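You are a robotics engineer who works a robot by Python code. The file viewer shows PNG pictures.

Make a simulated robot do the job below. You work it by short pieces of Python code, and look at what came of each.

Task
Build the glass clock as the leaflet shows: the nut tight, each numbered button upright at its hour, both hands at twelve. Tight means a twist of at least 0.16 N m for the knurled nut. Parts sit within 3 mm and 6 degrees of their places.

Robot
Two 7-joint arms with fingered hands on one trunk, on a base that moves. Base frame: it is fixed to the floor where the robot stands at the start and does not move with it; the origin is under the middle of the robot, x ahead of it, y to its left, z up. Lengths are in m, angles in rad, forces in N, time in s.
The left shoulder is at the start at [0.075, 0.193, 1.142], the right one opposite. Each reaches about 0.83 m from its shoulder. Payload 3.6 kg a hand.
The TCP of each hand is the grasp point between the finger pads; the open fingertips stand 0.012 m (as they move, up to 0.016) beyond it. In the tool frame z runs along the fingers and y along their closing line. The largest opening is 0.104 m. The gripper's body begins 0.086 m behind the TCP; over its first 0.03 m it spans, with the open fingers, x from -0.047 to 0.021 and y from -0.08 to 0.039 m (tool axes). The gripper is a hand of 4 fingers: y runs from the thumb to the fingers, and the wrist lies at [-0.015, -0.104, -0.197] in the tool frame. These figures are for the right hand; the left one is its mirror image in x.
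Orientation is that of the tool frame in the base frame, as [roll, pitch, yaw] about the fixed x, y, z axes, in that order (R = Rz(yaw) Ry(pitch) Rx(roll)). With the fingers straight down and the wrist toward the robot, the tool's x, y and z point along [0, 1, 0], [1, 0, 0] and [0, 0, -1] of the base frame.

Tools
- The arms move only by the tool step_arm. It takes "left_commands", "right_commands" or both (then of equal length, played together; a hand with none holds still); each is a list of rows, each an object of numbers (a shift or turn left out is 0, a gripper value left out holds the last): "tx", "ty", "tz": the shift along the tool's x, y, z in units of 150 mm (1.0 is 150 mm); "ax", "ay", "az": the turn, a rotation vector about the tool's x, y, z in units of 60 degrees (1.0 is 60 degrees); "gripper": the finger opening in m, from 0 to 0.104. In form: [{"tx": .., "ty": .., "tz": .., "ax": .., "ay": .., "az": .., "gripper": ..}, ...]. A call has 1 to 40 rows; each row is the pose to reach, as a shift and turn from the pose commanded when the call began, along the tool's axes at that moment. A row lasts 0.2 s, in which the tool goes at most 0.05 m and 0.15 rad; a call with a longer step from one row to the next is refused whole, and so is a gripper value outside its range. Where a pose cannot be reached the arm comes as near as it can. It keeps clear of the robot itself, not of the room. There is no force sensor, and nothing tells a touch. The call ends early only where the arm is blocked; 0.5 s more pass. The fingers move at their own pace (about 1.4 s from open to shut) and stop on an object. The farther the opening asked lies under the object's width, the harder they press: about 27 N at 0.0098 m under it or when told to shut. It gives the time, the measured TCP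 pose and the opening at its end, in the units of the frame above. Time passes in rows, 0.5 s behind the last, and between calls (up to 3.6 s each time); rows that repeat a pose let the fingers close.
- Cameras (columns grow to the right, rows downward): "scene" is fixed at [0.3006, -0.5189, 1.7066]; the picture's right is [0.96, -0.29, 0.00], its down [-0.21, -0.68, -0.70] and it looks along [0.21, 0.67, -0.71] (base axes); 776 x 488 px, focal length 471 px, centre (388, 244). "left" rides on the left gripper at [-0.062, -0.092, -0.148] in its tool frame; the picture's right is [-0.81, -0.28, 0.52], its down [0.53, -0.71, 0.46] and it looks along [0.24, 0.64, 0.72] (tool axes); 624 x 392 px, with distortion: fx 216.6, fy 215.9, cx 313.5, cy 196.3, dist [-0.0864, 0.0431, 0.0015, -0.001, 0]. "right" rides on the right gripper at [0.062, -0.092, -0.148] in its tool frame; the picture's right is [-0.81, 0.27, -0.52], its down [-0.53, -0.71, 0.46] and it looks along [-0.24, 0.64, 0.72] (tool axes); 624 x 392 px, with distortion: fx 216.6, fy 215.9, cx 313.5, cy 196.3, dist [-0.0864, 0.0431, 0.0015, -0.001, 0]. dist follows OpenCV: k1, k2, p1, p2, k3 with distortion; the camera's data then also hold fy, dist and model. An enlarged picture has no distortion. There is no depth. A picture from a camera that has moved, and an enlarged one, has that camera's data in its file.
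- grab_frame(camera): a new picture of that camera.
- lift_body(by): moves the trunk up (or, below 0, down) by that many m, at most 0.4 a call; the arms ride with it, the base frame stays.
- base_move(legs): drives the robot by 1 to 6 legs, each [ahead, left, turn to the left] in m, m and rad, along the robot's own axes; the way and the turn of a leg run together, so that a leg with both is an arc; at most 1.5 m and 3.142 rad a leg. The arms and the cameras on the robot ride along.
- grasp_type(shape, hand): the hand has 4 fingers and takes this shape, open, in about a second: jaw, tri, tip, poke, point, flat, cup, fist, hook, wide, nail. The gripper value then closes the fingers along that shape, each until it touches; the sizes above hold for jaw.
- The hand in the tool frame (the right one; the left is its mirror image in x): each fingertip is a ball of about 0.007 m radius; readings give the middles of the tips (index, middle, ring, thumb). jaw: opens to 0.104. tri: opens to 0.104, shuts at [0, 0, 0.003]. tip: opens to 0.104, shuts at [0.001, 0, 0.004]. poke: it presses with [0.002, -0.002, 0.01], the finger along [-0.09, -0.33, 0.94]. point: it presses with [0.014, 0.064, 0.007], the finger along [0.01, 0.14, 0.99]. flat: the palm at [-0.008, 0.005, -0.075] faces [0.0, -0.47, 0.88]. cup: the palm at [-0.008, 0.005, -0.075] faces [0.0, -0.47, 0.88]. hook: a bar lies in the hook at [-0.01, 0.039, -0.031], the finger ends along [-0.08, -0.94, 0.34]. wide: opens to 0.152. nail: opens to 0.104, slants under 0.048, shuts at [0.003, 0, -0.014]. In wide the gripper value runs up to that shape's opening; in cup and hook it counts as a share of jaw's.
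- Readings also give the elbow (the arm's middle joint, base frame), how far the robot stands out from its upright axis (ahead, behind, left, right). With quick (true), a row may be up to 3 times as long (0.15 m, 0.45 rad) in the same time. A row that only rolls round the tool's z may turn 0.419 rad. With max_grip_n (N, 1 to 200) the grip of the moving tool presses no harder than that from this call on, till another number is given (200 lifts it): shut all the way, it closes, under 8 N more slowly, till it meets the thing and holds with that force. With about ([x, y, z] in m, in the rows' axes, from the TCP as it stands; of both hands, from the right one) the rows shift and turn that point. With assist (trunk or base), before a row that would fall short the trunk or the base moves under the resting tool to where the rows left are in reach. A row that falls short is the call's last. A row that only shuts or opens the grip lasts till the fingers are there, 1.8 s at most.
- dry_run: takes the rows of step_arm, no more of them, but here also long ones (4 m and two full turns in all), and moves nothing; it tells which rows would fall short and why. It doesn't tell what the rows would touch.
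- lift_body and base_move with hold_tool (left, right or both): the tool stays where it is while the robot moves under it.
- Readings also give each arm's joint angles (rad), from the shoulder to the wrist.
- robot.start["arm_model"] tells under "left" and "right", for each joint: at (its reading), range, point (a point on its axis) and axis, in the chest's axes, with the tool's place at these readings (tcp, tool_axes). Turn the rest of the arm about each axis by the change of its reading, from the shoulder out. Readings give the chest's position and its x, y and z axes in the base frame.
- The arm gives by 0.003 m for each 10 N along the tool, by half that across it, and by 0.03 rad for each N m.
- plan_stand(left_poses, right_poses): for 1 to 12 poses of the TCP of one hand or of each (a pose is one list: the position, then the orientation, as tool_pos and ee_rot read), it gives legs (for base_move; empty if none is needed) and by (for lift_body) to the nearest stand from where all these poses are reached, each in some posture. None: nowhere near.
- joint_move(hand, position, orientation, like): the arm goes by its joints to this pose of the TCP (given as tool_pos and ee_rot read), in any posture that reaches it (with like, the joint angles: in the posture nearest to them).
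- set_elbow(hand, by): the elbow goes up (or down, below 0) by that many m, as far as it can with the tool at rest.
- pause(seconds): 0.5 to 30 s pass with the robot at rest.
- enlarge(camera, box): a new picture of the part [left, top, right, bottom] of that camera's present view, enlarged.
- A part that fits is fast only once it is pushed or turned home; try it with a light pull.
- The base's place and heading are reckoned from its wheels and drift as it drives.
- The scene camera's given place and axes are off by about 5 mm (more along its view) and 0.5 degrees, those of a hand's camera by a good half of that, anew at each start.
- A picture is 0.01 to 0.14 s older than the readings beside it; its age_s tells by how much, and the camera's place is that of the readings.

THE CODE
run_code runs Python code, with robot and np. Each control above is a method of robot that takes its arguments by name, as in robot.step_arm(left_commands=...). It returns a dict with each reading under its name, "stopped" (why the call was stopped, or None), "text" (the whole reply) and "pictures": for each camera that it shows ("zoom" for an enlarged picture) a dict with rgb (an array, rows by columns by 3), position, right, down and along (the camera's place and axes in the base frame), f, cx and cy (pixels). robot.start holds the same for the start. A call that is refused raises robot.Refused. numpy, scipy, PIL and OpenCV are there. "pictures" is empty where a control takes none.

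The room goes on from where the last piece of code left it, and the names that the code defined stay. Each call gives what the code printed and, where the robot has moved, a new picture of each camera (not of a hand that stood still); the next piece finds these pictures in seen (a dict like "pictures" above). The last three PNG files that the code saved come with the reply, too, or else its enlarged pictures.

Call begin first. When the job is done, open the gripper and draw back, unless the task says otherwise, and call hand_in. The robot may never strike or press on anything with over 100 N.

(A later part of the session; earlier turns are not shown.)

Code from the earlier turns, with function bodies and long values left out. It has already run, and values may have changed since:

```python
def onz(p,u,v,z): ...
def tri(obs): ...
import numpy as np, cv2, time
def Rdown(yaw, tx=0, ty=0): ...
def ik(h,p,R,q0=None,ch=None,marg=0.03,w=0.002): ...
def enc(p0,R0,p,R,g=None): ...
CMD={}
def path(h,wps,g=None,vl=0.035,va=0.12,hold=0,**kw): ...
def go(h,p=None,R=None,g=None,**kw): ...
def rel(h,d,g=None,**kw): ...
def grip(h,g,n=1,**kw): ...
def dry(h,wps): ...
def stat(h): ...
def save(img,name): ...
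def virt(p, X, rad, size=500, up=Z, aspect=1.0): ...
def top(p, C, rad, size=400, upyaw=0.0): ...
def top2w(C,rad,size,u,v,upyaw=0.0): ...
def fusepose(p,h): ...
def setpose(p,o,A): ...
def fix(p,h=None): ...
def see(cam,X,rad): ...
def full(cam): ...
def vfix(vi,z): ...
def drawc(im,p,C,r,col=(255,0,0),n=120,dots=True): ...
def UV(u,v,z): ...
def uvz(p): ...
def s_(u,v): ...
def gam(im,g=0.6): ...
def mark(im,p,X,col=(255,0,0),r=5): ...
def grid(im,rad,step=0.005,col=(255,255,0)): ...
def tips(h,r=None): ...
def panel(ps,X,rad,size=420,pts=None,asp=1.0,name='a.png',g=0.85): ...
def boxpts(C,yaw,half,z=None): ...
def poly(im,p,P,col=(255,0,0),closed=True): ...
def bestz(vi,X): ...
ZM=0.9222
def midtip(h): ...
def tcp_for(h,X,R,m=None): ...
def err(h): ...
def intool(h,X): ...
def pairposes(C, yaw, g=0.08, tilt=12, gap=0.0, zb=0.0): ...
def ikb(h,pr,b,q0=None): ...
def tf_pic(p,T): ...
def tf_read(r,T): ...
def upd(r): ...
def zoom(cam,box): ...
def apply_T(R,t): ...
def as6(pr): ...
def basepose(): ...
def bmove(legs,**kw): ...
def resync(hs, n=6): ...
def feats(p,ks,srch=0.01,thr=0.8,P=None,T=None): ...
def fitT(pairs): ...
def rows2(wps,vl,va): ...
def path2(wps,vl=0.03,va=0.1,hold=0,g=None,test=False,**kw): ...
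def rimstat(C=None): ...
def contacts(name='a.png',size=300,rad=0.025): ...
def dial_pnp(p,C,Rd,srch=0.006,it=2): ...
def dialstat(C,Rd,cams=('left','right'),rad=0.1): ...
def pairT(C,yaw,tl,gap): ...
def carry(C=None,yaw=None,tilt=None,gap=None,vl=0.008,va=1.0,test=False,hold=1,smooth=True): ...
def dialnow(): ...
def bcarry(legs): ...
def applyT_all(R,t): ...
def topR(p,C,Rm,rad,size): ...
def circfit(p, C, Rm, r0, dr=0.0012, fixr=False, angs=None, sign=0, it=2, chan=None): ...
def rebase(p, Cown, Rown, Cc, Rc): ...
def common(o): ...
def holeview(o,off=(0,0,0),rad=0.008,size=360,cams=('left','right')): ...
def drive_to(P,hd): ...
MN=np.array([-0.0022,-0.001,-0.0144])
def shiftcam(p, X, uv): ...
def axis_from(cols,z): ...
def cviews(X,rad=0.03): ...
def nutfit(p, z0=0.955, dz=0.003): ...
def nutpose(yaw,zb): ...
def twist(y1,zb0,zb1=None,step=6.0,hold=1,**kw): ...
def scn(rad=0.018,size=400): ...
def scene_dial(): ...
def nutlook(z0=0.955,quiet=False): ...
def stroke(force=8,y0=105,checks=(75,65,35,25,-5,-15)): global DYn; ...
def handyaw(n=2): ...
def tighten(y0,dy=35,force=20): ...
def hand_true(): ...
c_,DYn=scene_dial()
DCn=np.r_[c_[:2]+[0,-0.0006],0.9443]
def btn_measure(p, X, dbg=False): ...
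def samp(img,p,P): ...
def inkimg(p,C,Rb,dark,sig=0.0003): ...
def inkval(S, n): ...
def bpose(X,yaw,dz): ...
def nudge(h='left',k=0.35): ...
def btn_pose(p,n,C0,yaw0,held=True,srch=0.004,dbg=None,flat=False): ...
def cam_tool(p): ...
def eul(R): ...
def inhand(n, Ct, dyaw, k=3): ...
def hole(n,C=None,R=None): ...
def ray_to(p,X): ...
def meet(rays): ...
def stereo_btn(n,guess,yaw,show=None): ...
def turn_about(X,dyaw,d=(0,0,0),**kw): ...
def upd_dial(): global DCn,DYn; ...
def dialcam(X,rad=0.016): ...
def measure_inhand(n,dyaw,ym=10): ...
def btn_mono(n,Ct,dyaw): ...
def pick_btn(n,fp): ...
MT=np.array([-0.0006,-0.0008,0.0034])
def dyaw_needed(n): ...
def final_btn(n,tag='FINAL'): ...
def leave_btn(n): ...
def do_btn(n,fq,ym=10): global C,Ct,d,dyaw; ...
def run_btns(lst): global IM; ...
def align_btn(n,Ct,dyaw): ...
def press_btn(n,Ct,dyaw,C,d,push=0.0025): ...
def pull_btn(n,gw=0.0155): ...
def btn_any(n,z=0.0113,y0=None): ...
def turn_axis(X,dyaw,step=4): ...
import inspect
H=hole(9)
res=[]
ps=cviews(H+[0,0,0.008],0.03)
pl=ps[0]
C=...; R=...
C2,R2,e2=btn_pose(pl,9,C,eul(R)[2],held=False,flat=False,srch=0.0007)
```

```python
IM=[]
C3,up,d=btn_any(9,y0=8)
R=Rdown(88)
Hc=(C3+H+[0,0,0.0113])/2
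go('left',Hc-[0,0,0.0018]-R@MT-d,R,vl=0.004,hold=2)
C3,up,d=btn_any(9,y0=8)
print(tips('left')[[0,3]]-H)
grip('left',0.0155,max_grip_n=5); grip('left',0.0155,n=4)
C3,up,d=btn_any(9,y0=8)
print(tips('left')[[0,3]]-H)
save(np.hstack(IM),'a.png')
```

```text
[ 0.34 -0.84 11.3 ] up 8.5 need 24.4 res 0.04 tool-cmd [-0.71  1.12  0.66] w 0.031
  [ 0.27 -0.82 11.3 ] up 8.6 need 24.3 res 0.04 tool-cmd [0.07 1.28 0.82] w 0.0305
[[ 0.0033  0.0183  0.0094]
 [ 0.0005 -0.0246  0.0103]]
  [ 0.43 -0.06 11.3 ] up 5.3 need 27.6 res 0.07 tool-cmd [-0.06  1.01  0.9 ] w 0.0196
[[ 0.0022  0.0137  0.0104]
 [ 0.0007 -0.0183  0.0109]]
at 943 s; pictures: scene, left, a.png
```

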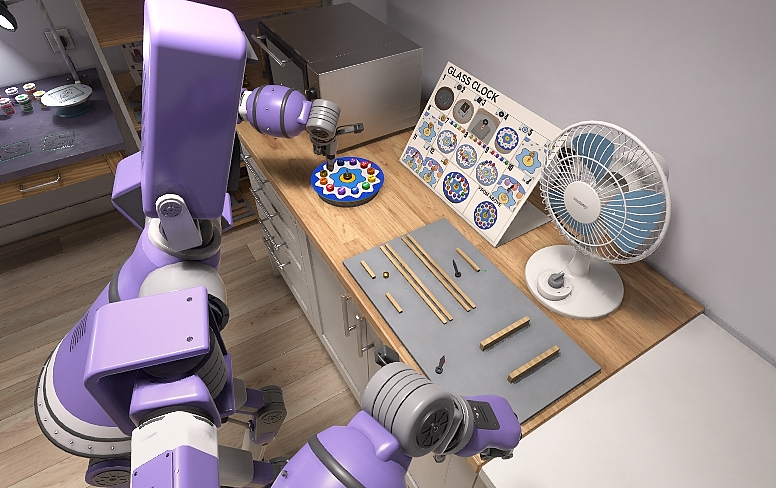

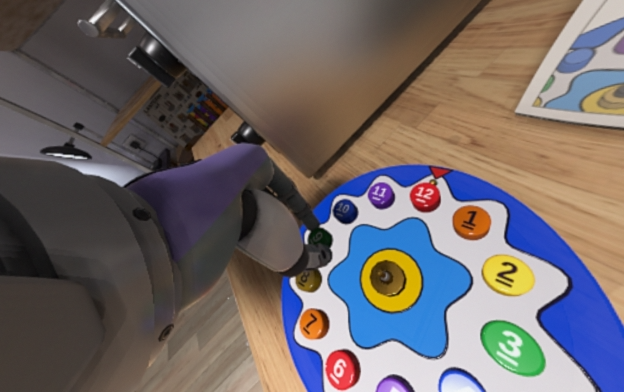

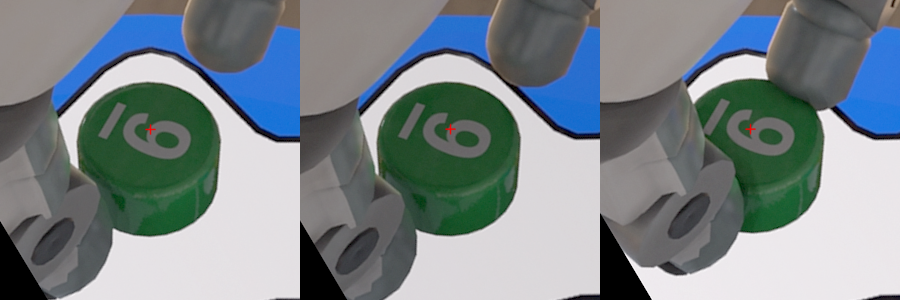

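```python
IM=[]
turn_axis(C3-d,13)
C3,up,d=btn_any(9,y0=up+13)
turn_axis(C3-d,min(DYn-up,15))
C3,up,d=btn_any(9,y0=DYn)
stat('left')
save(np.hstack(IM),'a.png')
```

```text
[ 0.07 -0.08 11.3 ] up 19.6 need 13.2 res 0.09 tool-cmd [-0.69  0.92  0.79] w 0.0193
  [-0.03 -0.23 11.3 ] up 32.9 need -0.0 res 0.09 tool-cmd [-0.72  0.72  0.95] w 0.0193
left p=[0.4613 0.5464 0.9579] yaw=113.8 z=[ 0.001 -0.002 -1.   ] w=0.0193 q=[ 2.34  1.39 -1.88  1.91  1.19 -2.02  2.42] elb=[0.23 0.56 1.17] e=[-0.1 -0.9  1.4] ea=[-0.14 -0.06 -0.43]
at 945 s; pictures: scene, left, a.png
```

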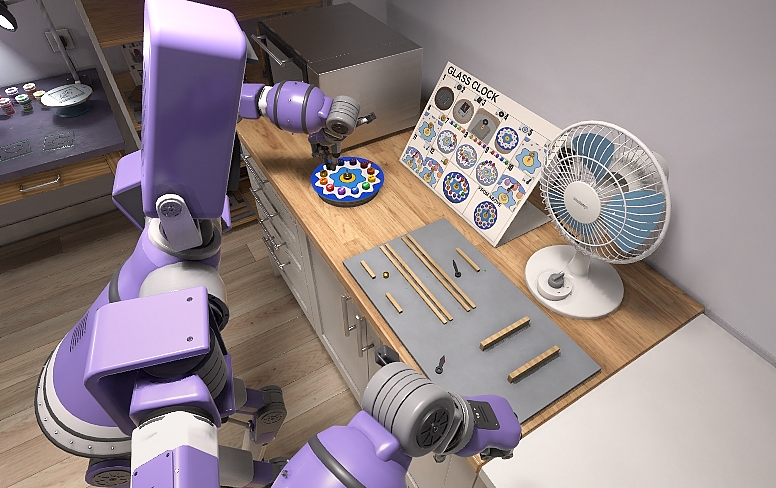

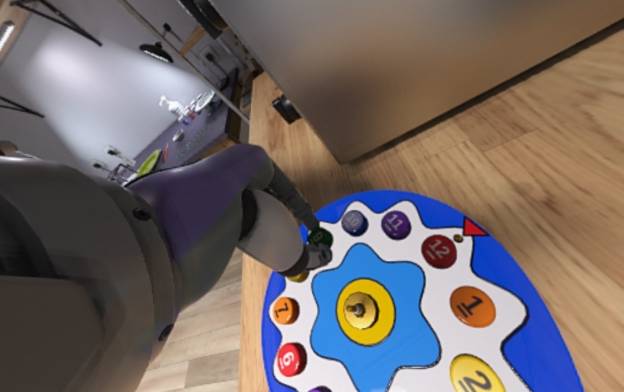

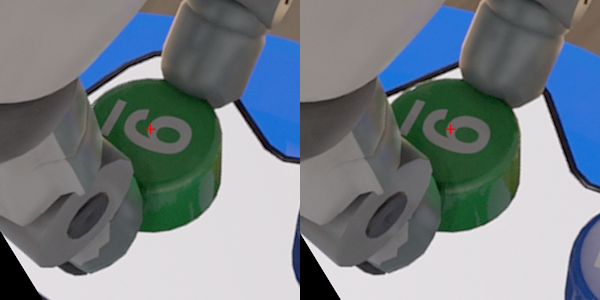

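```python
IM=[]
grip('left',0.0155,n=3,max_grip_n=8)
C3,up,d=btn_any(9,y0=DYn)
if abs(up-DYn)<2 and np.linalg.norm((C3-H)[:2])<0.0008:
    p0,R0=CMD['left']; dz=-0.0027
    rows=[enc(p0,R0,p0+[0,0,dz*k/5],R0) for k in (1,2,3,4,5,5,5)]+[enc(p0,R0,p0+[0,0,dz+0.002],R0,0.029)]*6
    upd(robot.step_arm(left_commands=rows)); CMD['left']=(p0+[0,0,dz+0.002],R0)
    rel('left',[0,0,0.001],hold=1)
    C3,up,d=btn_any(9,y0=DYn)
save(np.hstack(IM),'a.png')
```

```text
[ 0.15  0.31 11.3 ] up 34.3 need -1.4 res 0.12 tool-cmd [-0.71  0.72  1.07] w 0.018
  [ 0.64 -0.29 11.3 ] up 36.0 need -3.1 res 0.04 tool-cmd [-0.76  1.68  0.76] w 0.0278
at 949 s; pictures: scene, left, a.png
```

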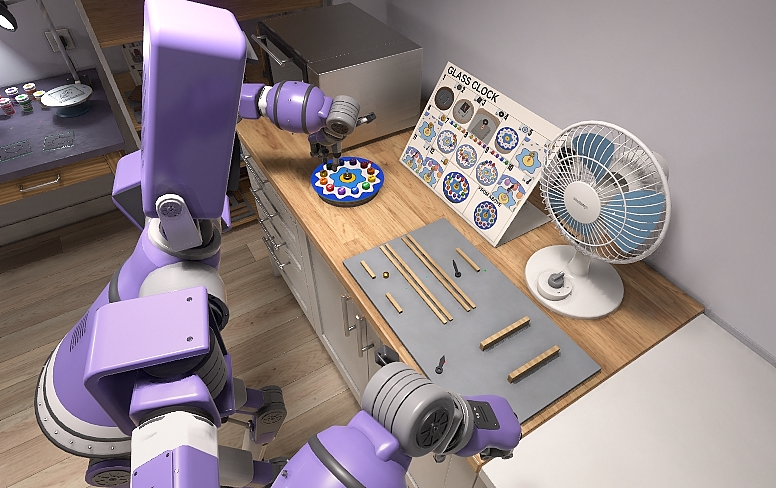

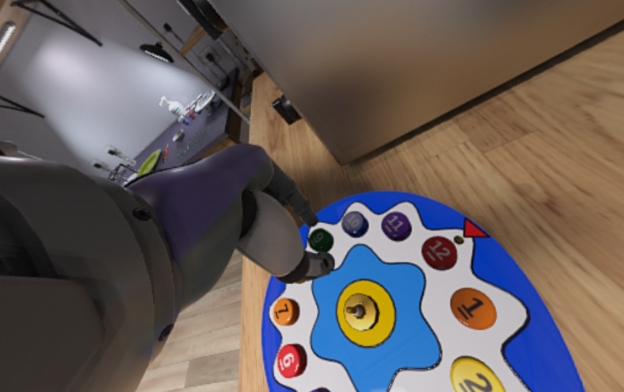

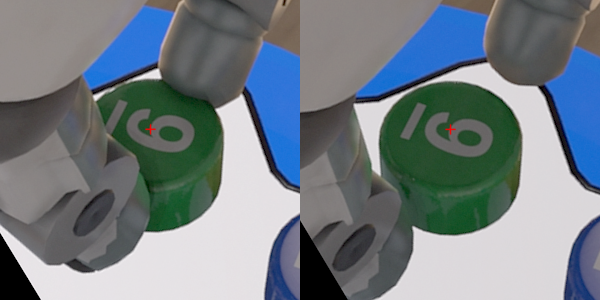

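```python
IM=[]
f=pull_btn(9)
C3,up,d=btn_any(9,y0=DYn)
save(np.hstack([cv2.resize(i,(300,300)) for i in IM]),'a.png')
```

```text
set 9: [ 0.63 -0.29 11.3 ] yaw 3.0 res 0.04 tool-cmd [-0.76  1.68  0.76] w 0.0278
  gripped 9: [ 0.53 -0.33 11.3 ] yaw 2.0 res 0.07 tool-cmd [-0.47  2.08  0.67] w 0.0163
  pulled 9: [ 0.46 -0.35 11.3 ] yaw 1.5 res 0.08 tool-cmd [-0.43  2.51 -0.04] w 0.0153
  fast arm gave 0.71
  [ 0.71 -0.39 11.3 ] up 36.0 need -3.1 res 0.04 tool-cmd [0.07 1.95 0.26] w 0.0289
at 956 s; pictures: scene, a.png
```

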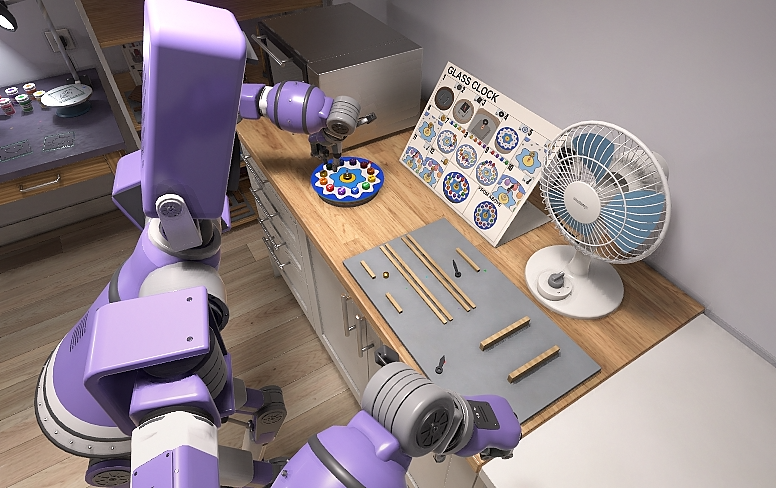

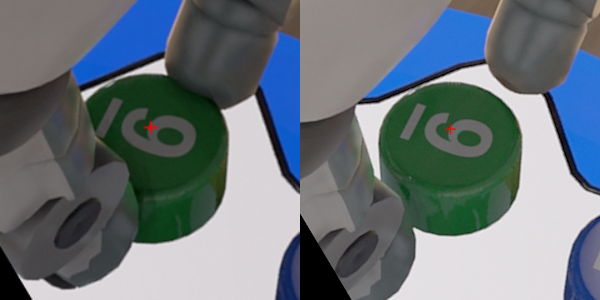

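```python
IM=[]
rel('left',[0,0,0.04],vl=0.007,hold=1)
go('left',DCn+[-0.01,0.0,0.075],Rdown(20),vl=0.02,va=0.12,hold=2); nudge(k=0.4)
upd_dial()
for n in range(1,13):
    try: final_btn(n)
    except Exception as e: print(n,e)
ps=cviews(DCn,0.1)
panel(ps,DCn,0.095,700,g=0.7,name='a.png'); stat('left')
```

```text
dial [0.4969 0.4925 0.9443] 33.1 25
  FINAL 1: [-0.21 -0.16 11.3 ] yaw -2.2 res 0.03 tool-cmd [-0.9   1.25  0.48] w 0.029
  FINAL 2: [-0.05 -0.08 11.3 ] yaw -0.5 res 0.03 tool-cmd [-0.9   1.25  0.48] w 0.029
  FINAL 3: [ 0.07 -0.06 11.3 ] yaw 0.3 res 0.02 tool-cmd [-0.91  1.25  0.49] w 0.029
  FINAL 4: [ 0.   -0.03 11.3 ] yaw 1.3 res 0.02 tool-cmd [-0.9   1.25  0.48] w 0.029
  FINAL 5: [-0.12 -0.1  11.3 ] yaw 1.9 res 0.02 tool-cmd [-0.9   1.26  0.49] w 0.029
  FINAL 6: [-0.18 -0.07 11.3 ] yaw -0.2 res 0.01 tool-cmd [-0.9   1.25  0.48] w 0.029
  FINAL 7: [-0.28  0.   11.3 ] yaw -0.9 res 0.01 tool-cmd [-0.89  1.26  0.48] w 0.029
  FINAL 8: [-0.25 -0.06 11.3 ] yaw 3.2 res 0.03 tool-cmd [-0.9   1.25  0.49] w 0.029
  FINAL 9: [-0.3  -0.09 11.3 ] yaw 2.2 res 0.25 tool-cmd [-0.89  1.25  0.48] w 0.029
  FINAL 10: [ 1.04  1.81 11.3 ] yaw 24.4 res 0.68 tool-cmd [-0.9   1.26  0.49] w 0.029
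  FINAL 11: [-0.39 -0.43 11.3 ] yaw -0.2 res 0.43 tool-cmd [-0.89  1.25  0.48] w 0.029
  FINAL 12: [-0.34 -0.3  11.3 ] yaw -1.1 res 0.10 tool-cmd [-0.91  1.25  0.49] w 0.029
left dial [0.4988 0.4919 0.9451] tilt/yaw [ 0.25 -0.25 33.36] n 24 0.038
left p=[0.4882 0.4922 1.0213] yaw=20.0 z=[-0.     0.002 -1.   ] w=0.029 q=[ 2.6   1.74 -1.83  2.19  1.18 -1.38  0.8 ] elb=[0.12 0.57 1.14] e=[ 0.6 -0.3  1.2] ea=[0.07 0.   0.01]
at 961 s; pictures: scene, left, a.png
```

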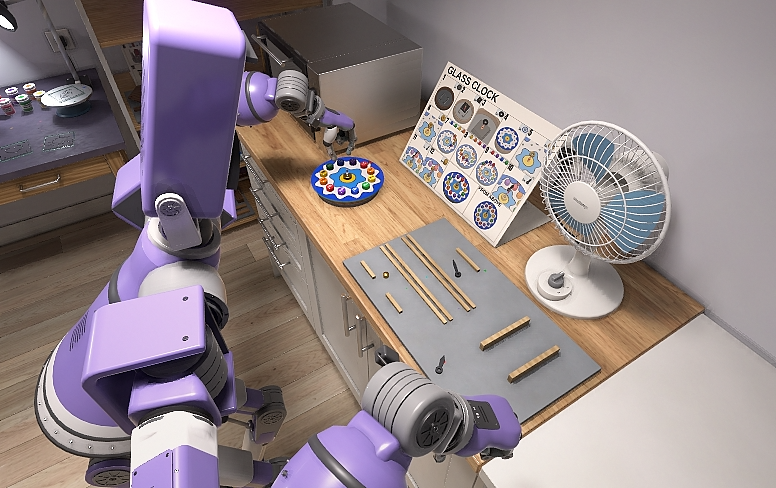

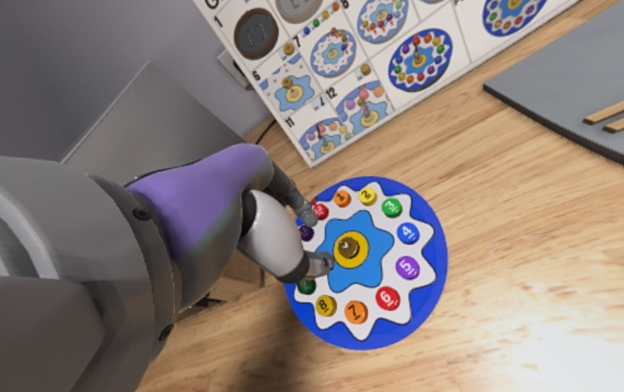

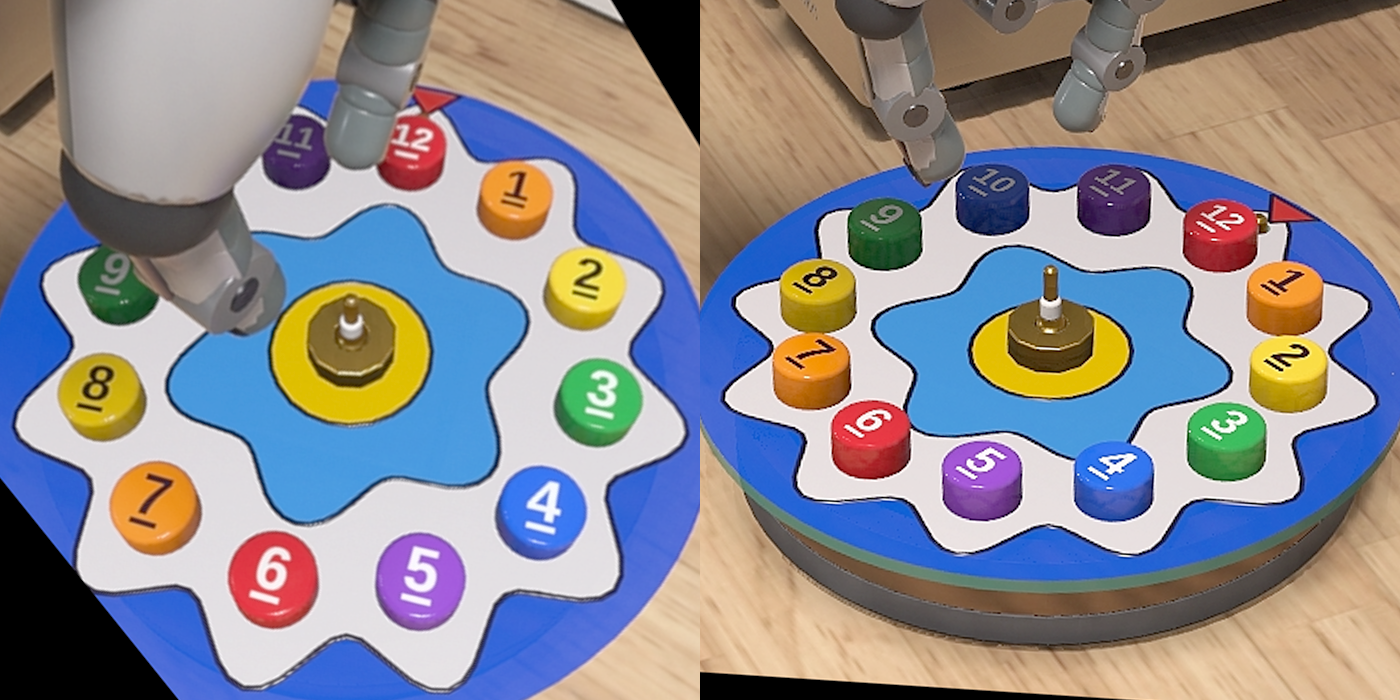

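```python
z=robot.enlarge(camera='left',box=[285,70,400,170])['pictures']['zoom']
save(z['rgb'],'a.png')
z=robot.enlarge(camera='scene',box=[400,140,530,240])['pictures']['zoom']
save(z['rgb'],'b.png')
Xs=[np.array([0.532,-0.098,0.923]),np.array([0.65,0.11,0.923]),np.array([0.5,0.14,0.925])]
ims=[panel([see('scene',X,0.045)],X,0.045,450,name=None)[0]['rgb'] for X in Xs]
save(np.hstack(ims),'c.png')
```

```text
at 961 s; pictures: a.png, b.png, c.png
```

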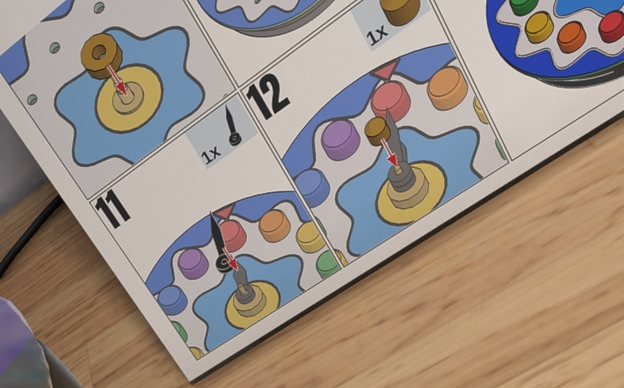

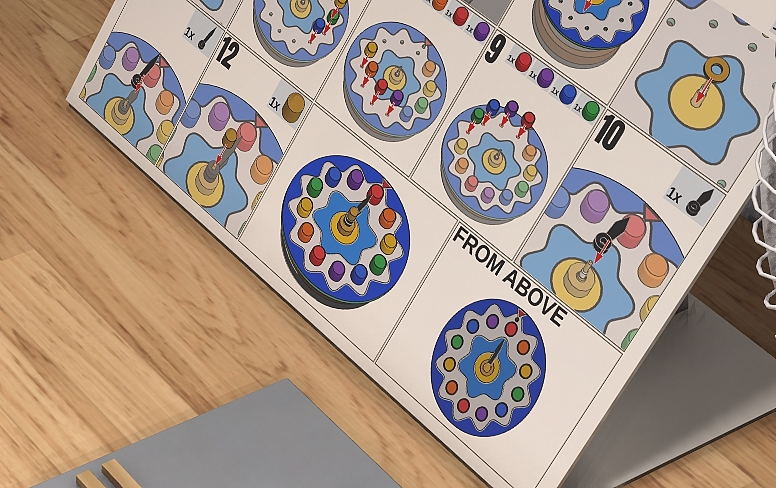

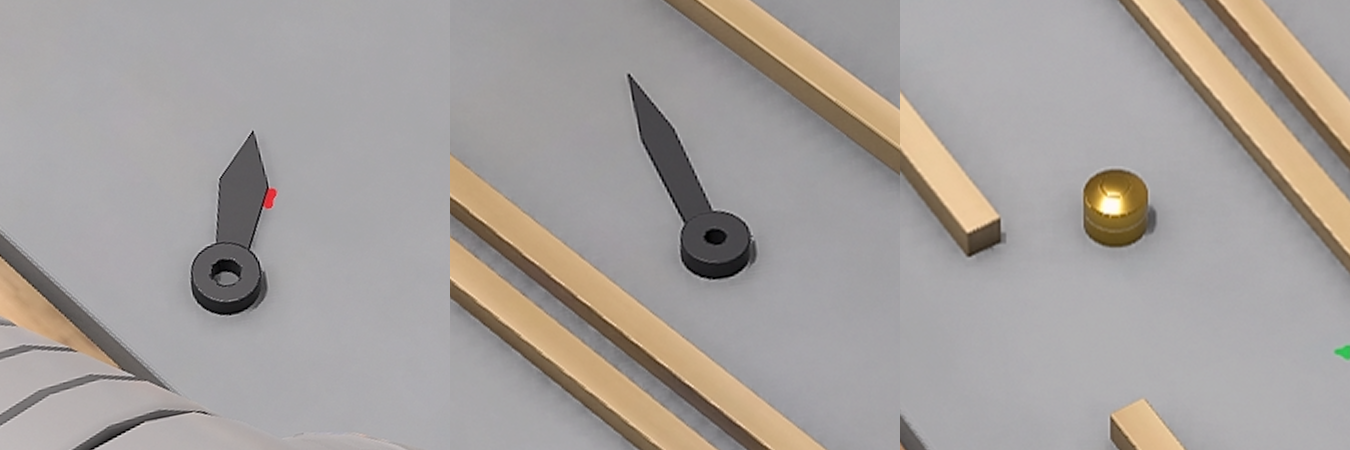

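```python
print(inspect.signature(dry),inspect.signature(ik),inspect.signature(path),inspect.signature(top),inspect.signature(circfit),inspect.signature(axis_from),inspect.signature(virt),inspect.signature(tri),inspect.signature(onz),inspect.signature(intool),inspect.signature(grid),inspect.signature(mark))
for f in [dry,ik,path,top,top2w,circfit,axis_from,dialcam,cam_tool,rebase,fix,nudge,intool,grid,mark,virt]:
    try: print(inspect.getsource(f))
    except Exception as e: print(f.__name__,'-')
stat('right')
```

```text
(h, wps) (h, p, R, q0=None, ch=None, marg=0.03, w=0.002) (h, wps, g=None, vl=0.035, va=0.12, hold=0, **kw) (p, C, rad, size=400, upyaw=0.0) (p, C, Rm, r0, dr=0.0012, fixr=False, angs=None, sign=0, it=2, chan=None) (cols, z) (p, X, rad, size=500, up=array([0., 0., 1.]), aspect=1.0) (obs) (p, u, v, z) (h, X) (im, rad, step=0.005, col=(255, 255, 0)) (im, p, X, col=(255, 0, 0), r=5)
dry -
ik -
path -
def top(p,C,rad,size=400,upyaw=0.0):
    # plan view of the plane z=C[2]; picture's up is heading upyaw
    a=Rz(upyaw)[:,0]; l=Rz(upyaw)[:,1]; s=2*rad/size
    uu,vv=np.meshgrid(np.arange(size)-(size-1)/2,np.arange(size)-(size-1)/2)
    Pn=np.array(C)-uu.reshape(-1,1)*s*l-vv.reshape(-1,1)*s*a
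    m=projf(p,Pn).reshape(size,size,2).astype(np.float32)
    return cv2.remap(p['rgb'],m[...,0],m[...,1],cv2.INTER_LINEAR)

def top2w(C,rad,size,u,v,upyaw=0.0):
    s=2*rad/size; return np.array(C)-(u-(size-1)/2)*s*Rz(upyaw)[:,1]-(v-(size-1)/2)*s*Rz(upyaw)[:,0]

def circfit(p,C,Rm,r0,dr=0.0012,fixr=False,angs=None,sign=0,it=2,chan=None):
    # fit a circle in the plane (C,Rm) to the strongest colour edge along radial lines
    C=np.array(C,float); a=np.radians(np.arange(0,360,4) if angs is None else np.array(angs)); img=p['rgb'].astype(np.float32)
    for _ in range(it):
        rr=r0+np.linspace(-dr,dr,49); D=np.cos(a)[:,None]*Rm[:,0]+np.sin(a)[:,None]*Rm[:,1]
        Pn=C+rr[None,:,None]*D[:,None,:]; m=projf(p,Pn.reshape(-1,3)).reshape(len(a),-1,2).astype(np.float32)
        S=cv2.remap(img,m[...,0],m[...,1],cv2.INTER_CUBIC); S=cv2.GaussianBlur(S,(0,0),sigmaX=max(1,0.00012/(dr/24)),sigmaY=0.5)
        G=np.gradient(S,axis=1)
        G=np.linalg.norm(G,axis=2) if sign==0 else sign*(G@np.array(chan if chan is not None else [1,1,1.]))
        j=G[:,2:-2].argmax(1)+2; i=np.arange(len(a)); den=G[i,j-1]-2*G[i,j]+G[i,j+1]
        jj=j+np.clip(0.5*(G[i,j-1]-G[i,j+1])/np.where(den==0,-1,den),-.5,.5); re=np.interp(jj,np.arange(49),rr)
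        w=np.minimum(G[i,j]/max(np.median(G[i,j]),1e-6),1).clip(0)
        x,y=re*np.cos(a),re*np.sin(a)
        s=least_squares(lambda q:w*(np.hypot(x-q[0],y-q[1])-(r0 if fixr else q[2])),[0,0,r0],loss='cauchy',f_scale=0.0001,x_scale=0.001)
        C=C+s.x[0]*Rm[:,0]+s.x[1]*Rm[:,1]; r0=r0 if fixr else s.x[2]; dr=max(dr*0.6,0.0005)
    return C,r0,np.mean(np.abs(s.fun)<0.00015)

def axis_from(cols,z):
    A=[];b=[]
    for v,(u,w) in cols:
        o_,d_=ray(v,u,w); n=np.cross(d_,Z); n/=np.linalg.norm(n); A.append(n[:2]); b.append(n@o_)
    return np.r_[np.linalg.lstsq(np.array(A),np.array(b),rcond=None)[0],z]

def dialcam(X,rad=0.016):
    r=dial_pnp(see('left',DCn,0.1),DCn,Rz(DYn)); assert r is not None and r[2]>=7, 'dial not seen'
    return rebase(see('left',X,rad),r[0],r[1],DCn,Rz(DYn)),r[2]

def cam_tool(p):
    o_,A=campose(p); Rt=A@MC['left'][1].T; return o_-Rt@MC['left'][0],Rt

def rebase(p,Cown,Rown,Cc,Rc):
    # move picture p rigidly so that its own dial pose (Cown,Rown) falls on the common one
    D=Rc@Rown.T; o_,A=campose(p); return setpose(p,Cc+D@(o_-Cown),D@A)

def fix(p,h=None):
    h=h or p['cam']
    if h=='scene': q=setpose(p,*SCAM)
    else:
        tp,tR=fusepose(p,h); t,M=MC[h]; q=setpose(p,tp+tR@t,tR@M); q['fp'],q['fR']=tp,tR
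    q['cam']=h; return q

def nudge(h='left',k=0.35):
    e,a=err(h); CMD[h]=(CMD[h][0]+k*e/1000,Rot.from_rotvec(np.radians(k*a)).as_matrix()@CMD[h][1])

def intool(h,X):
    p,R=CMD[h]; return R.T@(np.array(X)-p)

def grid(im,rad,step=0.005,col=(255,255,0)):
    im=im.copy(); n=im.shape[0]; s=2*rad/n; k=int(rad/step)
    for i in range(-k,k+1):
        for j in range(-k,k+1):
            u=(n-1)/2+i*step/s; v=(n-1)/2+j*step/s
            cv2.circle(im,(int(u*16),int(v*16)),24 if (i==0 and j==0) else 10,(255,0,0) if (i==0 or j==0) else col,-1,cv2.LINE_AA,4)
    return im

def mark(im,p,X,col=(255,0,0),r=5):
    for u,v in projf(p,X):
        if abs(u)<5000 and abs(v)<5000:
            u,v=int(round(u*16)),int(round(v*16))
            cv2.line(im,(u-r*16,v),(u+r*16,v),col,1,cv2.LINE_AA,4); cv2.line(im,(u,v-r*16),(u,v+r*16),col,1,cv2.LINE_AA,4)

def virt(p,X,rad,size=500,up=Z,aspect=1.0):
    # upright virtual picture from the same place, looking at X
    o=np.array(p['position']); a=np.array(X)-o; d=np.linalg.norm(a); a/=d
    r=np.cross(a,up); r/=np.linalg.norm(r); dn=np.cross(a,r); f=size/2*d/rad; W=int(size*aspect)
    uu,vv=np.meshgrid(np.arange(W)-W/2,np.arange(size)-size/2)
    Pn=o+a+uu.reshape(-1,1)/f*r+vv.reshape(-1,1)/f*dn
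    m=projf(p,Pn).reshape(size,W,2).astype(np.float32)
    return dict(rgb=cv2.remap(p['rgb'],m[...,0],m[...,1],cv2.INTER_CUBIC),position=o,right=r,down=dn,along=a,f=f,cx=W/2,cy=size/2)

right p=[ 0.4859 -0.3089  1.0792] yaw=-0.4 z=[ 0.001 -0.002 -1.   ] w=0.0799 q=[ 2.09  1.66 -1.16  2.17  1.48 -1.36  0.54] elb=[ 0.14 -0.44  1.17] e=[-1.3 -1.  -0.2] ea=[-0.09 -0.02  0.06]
at 961 s; pictures: none, as the robot has not moved
```

```python
print(ZM)
Xh=np.array([0.522,-0.112,ZM])
p=see('scene',Xh+[0.01,0.012,0],0.04)
ims=[grid(top(p,Xh+[0,0,z],0.045,600),0.045) for z in (0.0,0.005)]
save(np.hstack(ims),'a.png')
print(dry('left',[(np.array([0.5,0.3,1.06]),Rdown(10)),(np.array([0.522,-0.112,1.0]),Rdown(-20)),(np.array([0.522,-0.112,0.915]),Rdown(-30))]))
print(dry('left',[(DCn+[0,0,0.05],Rdown(-37)),(DCn+[0,0,0.0],Rdown(-45))]))
```

```text
0.9222
every row is in reach
left fingertips at the last pose, as now bent (base frame): [[0.539, -0.122, 0.913], [0.522, -0.101, 0.964], [0.527, -0.086, 0.972], [0.502, -0.1, 0.913]]
every row is in reach
left fingertips at the last pose, as now bent (base frame): [[0.513, 0.478, 0.941], [0.502, 0.503, 0.992], [0.511, 0.516, 1.001], [0.483, 0.509, 0.942]]
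at 961 s; pictures: scene, a.png
```

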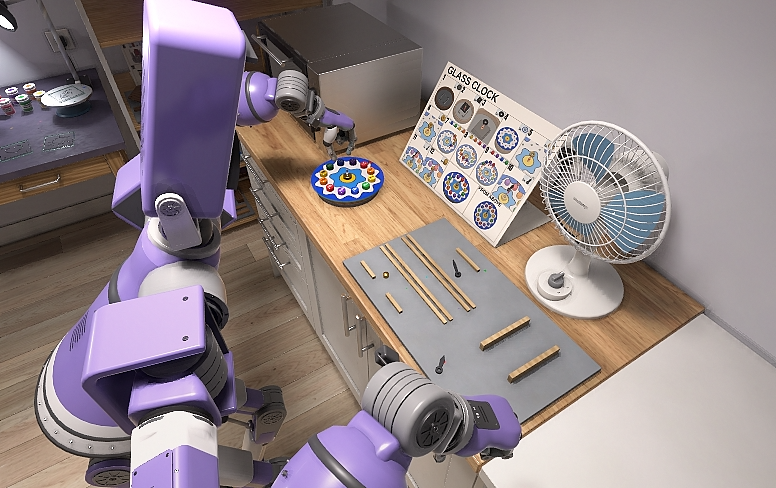

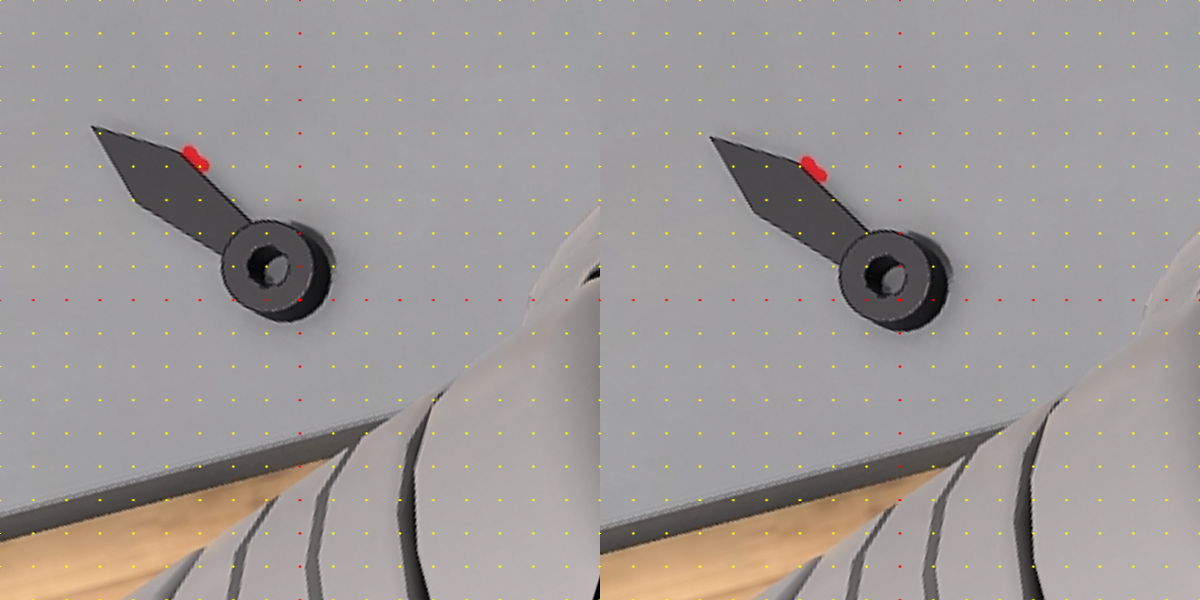

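```python
HH=np.array([0.5255,-0.110,ZM])
path('left',[(np.array([0.49,0.46,1.05]),Rdown(15)),(np.array([0.5,0.3,1.06]),Rdown(5)),(np.array([0.52,-0.08,1.03]),Rdown(-20))],vl=0.04)
upd(robot.grasp_type(shape='nail',hand='left'))
grip('left',0.026,n=2,max_grip_n=6)
R=Rdown(-22)
go('left',HH+[0,0,0.035]-R@MN,R,vl=0.02,hold=2); nudge(k=0.4); stat('left')
pl=see('left',HH+[0.008,0.01,0],0.035); psn=see('scene',HH+[0.008,0.01,0],0.035)
panel([pl,psn],HH+[0.008,0.01,0],0.033,600,[HH,HH+[0,0,0.006]],g=0.6,name='a.png')
```

```text
left p=[ 0.523  -0.1079  0.9435] yaw=-22.2 z=[-0.004 -0.002 -1.   ] w=0.0267 q=[ 2.28 -0.02 -1.82  1.75  1.06 -1.21  1.56] elb=[0.45 0.22 1.21] e=[-2.6  0.3  0.4] ea=[-0.06  0.12 -0.13]
at 970 s; pictures: scene, left, a.png
```

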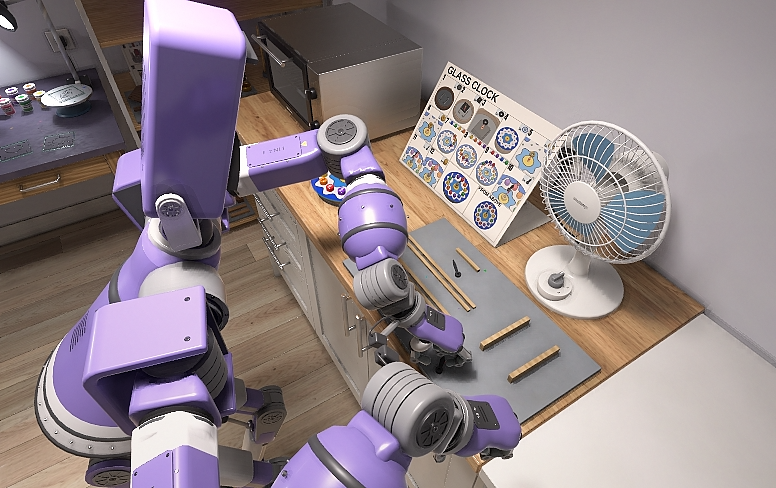

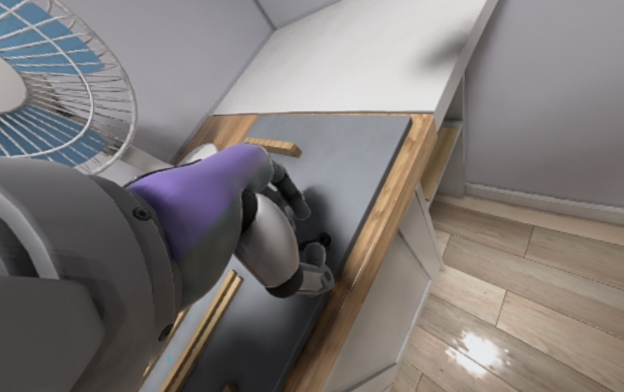

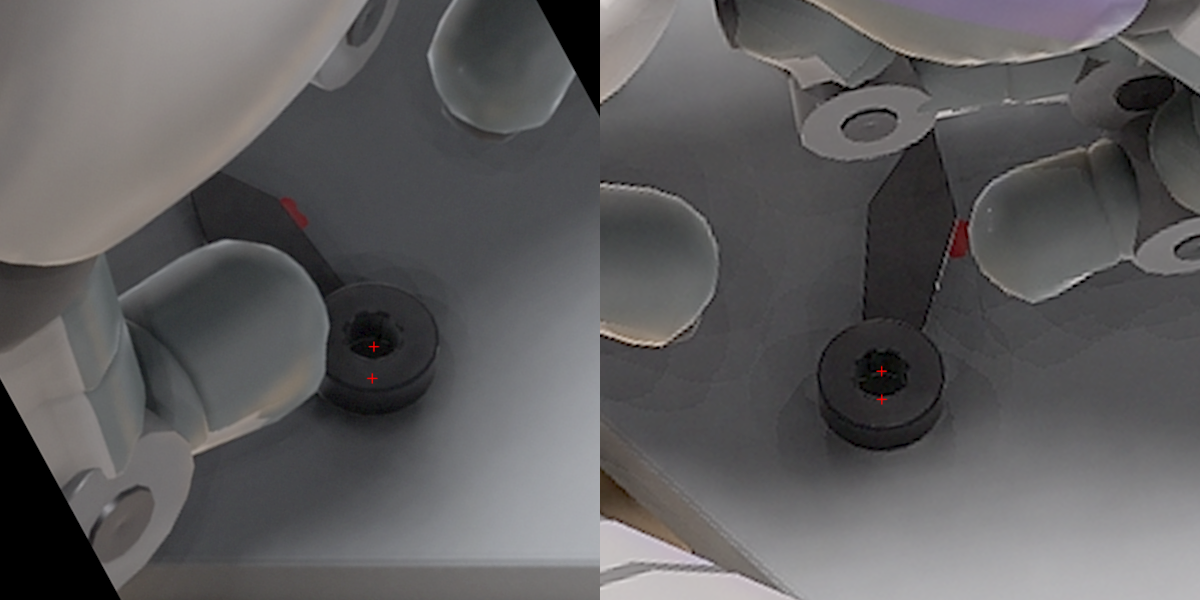

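```python
vs=panel([pl,psn],HH+[0.008,0.01,0],0.033,600,g=0.6,name=None)
out=[]
for p in (pl,psn):
    C,r,q=circfit(p,HH+[0,0,0.006],np.eye(3),0.007,0.0012); C2,r2,q2=circfit(p,C,np.eye(3),0.003,0.0008); print(C,r,q,C2,r2,q2); out.append(ray_to(p,C))
print(meet(out))
print(tri([(vs[0],279,198),(vs[1],356,217)]))
print(tips('left')[[0,3]])
ims=[gam(top(p,HH+[0.008,0.01,0.003],0.03,600),0.5) for p in (pl,psn)]
save(np.hstack([grid(i,0.03) for i in ims]),'a.png')
```

```text
[ 0.5266 -0.1096  0.9282] 0.006926467187722335 0.7333333333333333 [ 0.527  -0.1094  0.9282] 0.0030375968647007806 0.7222222222222222
[ 0.5254 -0.1101  0.9282] 0.006867195549620708 0.8888888888888888 [ 0.5254 -0.1102  0.9282] 0.0030364381241574897 0.8111111111111111
(array([ 0.5255, -0.1101,  0.9291]), [0.55, 0.55])
(array([ 0.5433, -0.0953,  0.9262]), array([0.0005, 0.0005]))
[[ 0.5408 -0.1171  0.9577]
 [ 0.5036 -0.1022  0.9586]]
at 970 s; pictures: a.png
```

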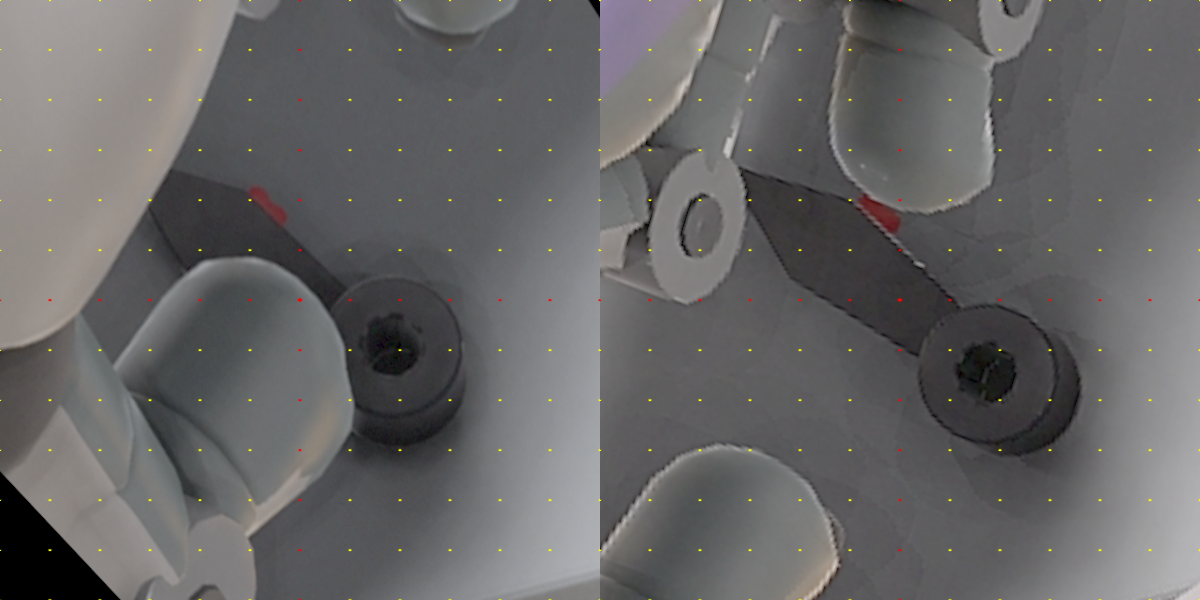

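```python
def hubfit(p,C,r=0.007,rh=0.003,angs=None):
    C1,r1,q=circfit(p,C,np.eye(3),r,0.0015,fixr=True,angs=angs,it=3)
    return C1,q
nudge(k=0.8)
R=Rdown(-14); HH=np.array([0.5257,-0.110,ZM])
go('left',HH+[0,0,0.017]-R@MN,R,g=0.025,vl=0.006,hold=3); stat('left')
pl=see('left',HH,0.03); psn=see('scene',HH,0.03)
tp,tR=cam_tool(pl); print('tool-cmd',(tp-CMD['left'][0])*1000)
Cl,q=hubfit(pl,HH+[0,0,0.0063]); Cs,q2=hubfit(psn,HH+[0,0,0.0063]); print(Cl,q,Cs,q2,meet([ray_to(pl,Cl),ray_to(psn,Cs)]))
t=tips('left'); print(t[[0,3]],(t[0]+t[3])/2, tp+tR@MN)
panel([pl,psn],HH+[0,0,0.006],0.028,600,[Cl,Cs,t[0],t[3]],g=0.6,name='a.png')
```

```text
left p=[ 0.5273 -0.1095  0.9266] yaw=-14.4 z=[ 0.002 -0.004 -1.   ] w=0.0255 q=[ 2.14 -0.04 -1.75  1.71  0.96 -1.37  1.63] elb=[0.45 0.21 1.17] e=[ 0.  -1.4  1.8] ea=[-0.2  -0.1  -0.36]
tool-cmd [ 0.3237 -1.2817  1.9424]
[ 0.5264 -0.1096  0.9285] 0.8555555555555555 [ 0.5253 -0.1103  0.9285] 0.5333333333333333 (array([ 0.5253, -0.1103,  0.9295]), [0.54, 0.54])
[[ 0.5465 -0.1161  0.9411]
 [ 0.5072 -0.1065  0.9416]] [ 0.5269 -0.1113  0.9413] [ 0.526  -0.1112  0.9411]
at 972 s; pictures: scene, left, a.png
```

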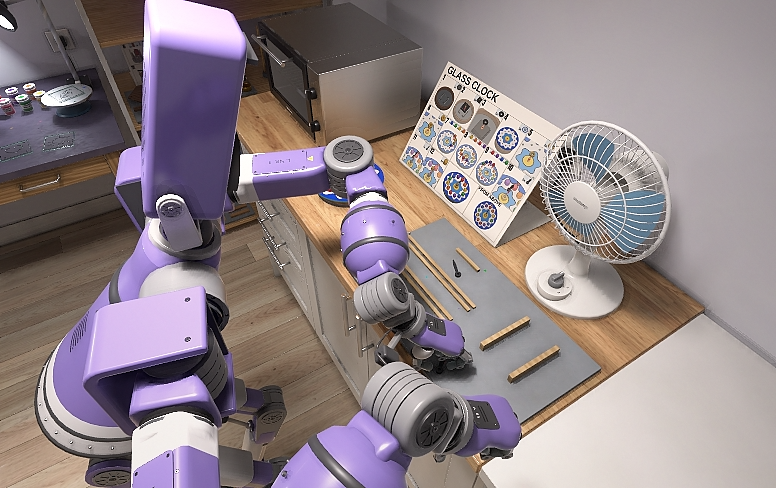

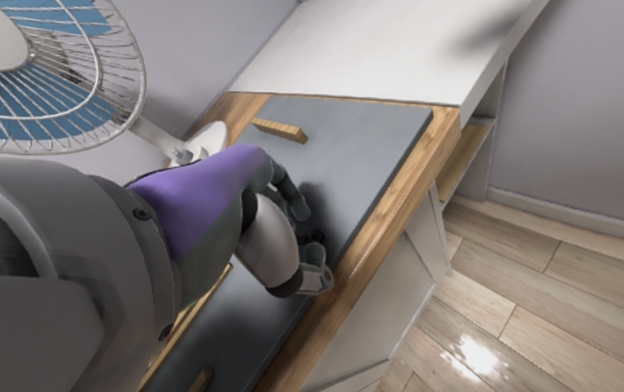

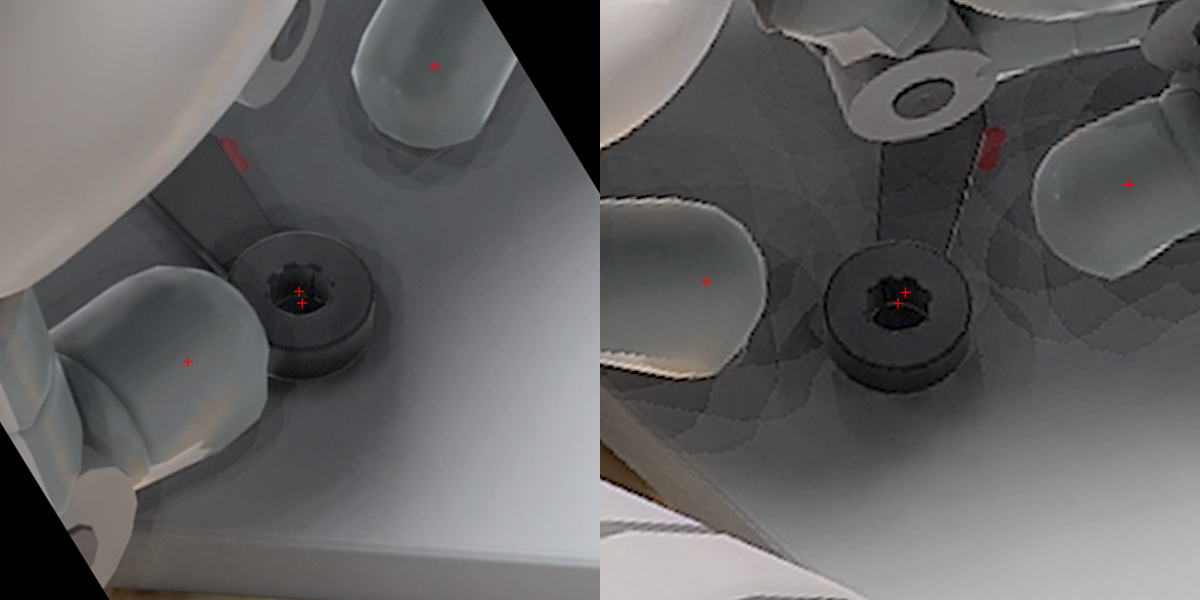

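```python
rel('left',[-0.0003,0.0012,-0.008],vl=0.004,hold=1); t=tips('left'); print((t[[0,3]]-HH)*1000); stat('left')
rel('left',[0,0,-0.003],vl=0.002,hold=1); t=tips('left'); print((t[[0,3]]-HH)*1000); stat('left')
rel('left',[0,0,-0.002],vl=0.002,hold=1); t=tips('left'); print((t[[0,3]]-HH)*1000); stat('left')
pl=see('left',HH,0.03); psn=see('scene',HH,0.03)
tp,tR=cam_tool(pl); print('tool-cmd',(tp-CMD['left'][0])*1000)
Cl,q=hubfit(pl,HH+[0,0,0.0063]); Cs,q2=hubfit(psn,HH+[0,0,0.0063]); print(Cl,q,Cs,q2,meet([ray_to(pl,Cl),ray_to(psn,Cs)]))
panel([pl,psn],HH+[0,0,0.006],0.028,600,[Cl,Cs,t[0],t[3]],g=0.6,name='a.png')
```

```text
[[ 21.3185  -3.8089  10.634 ]
 [-17.976    5.5898  11.1701]]
left p=[ 0.5278 -0.1073  0.9184] yaw=-14.0 z=[ 0.001 -0.001 -1.   ] w=0.0255 q=[ 2.06 -0.04 -1.69  1.71  0.88 -1.44  1.59] elb=[0.45 0.22 1.15] e=[ 0.9 -0.4  1.6] ea=[-0.08 -0.07 -0.02]
[[ 21.5038  -3.3636   6.0745]
 [-17.8103   5.9567   6.5298]]
left p=[ 0.528  -0.1069  0.9138] yaw=-13.9 z=[ 0.003 -0.002 -1.   ] w=0.0262 q=[ 1.99 -0.03 -1.65  1.71  0.83 -1.48  1.56] elb=[0.45 0.22 1.13] e=[ 1.1  0.  -0. ] ea=[-0.11 -0.19  0.1 ]
[[ 21.7967  -3.3322   5.9981]
 [-17.5177   5.989    6.4138]]
left p=[ 0.5283 -0.1069  0.9137] yaw=-13.9 z=[ 0.004 -0.004 -1.   ] w=0.0258 q=[ 1.99 -0.03 -1.65  1.71  0.83 -1.48  1.56] elb=[0.45 0.22 1.13] e=[1.4 0.  1.9] ea=[-0.23 -0.21  0.1 ]
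tool-cmd [ 0.8398 -0.3994  2.0887]
[ 0.5255 -0.1091  0.9285] 0.7888888888888889 [ 0.5251 -0.1105  0.9285] 0.8777777777777778 (array([ 0.5258, -0.1094,  0.9275]), [0.64, 0.64])
at 974 s; pictures: scene, left, a.png
```

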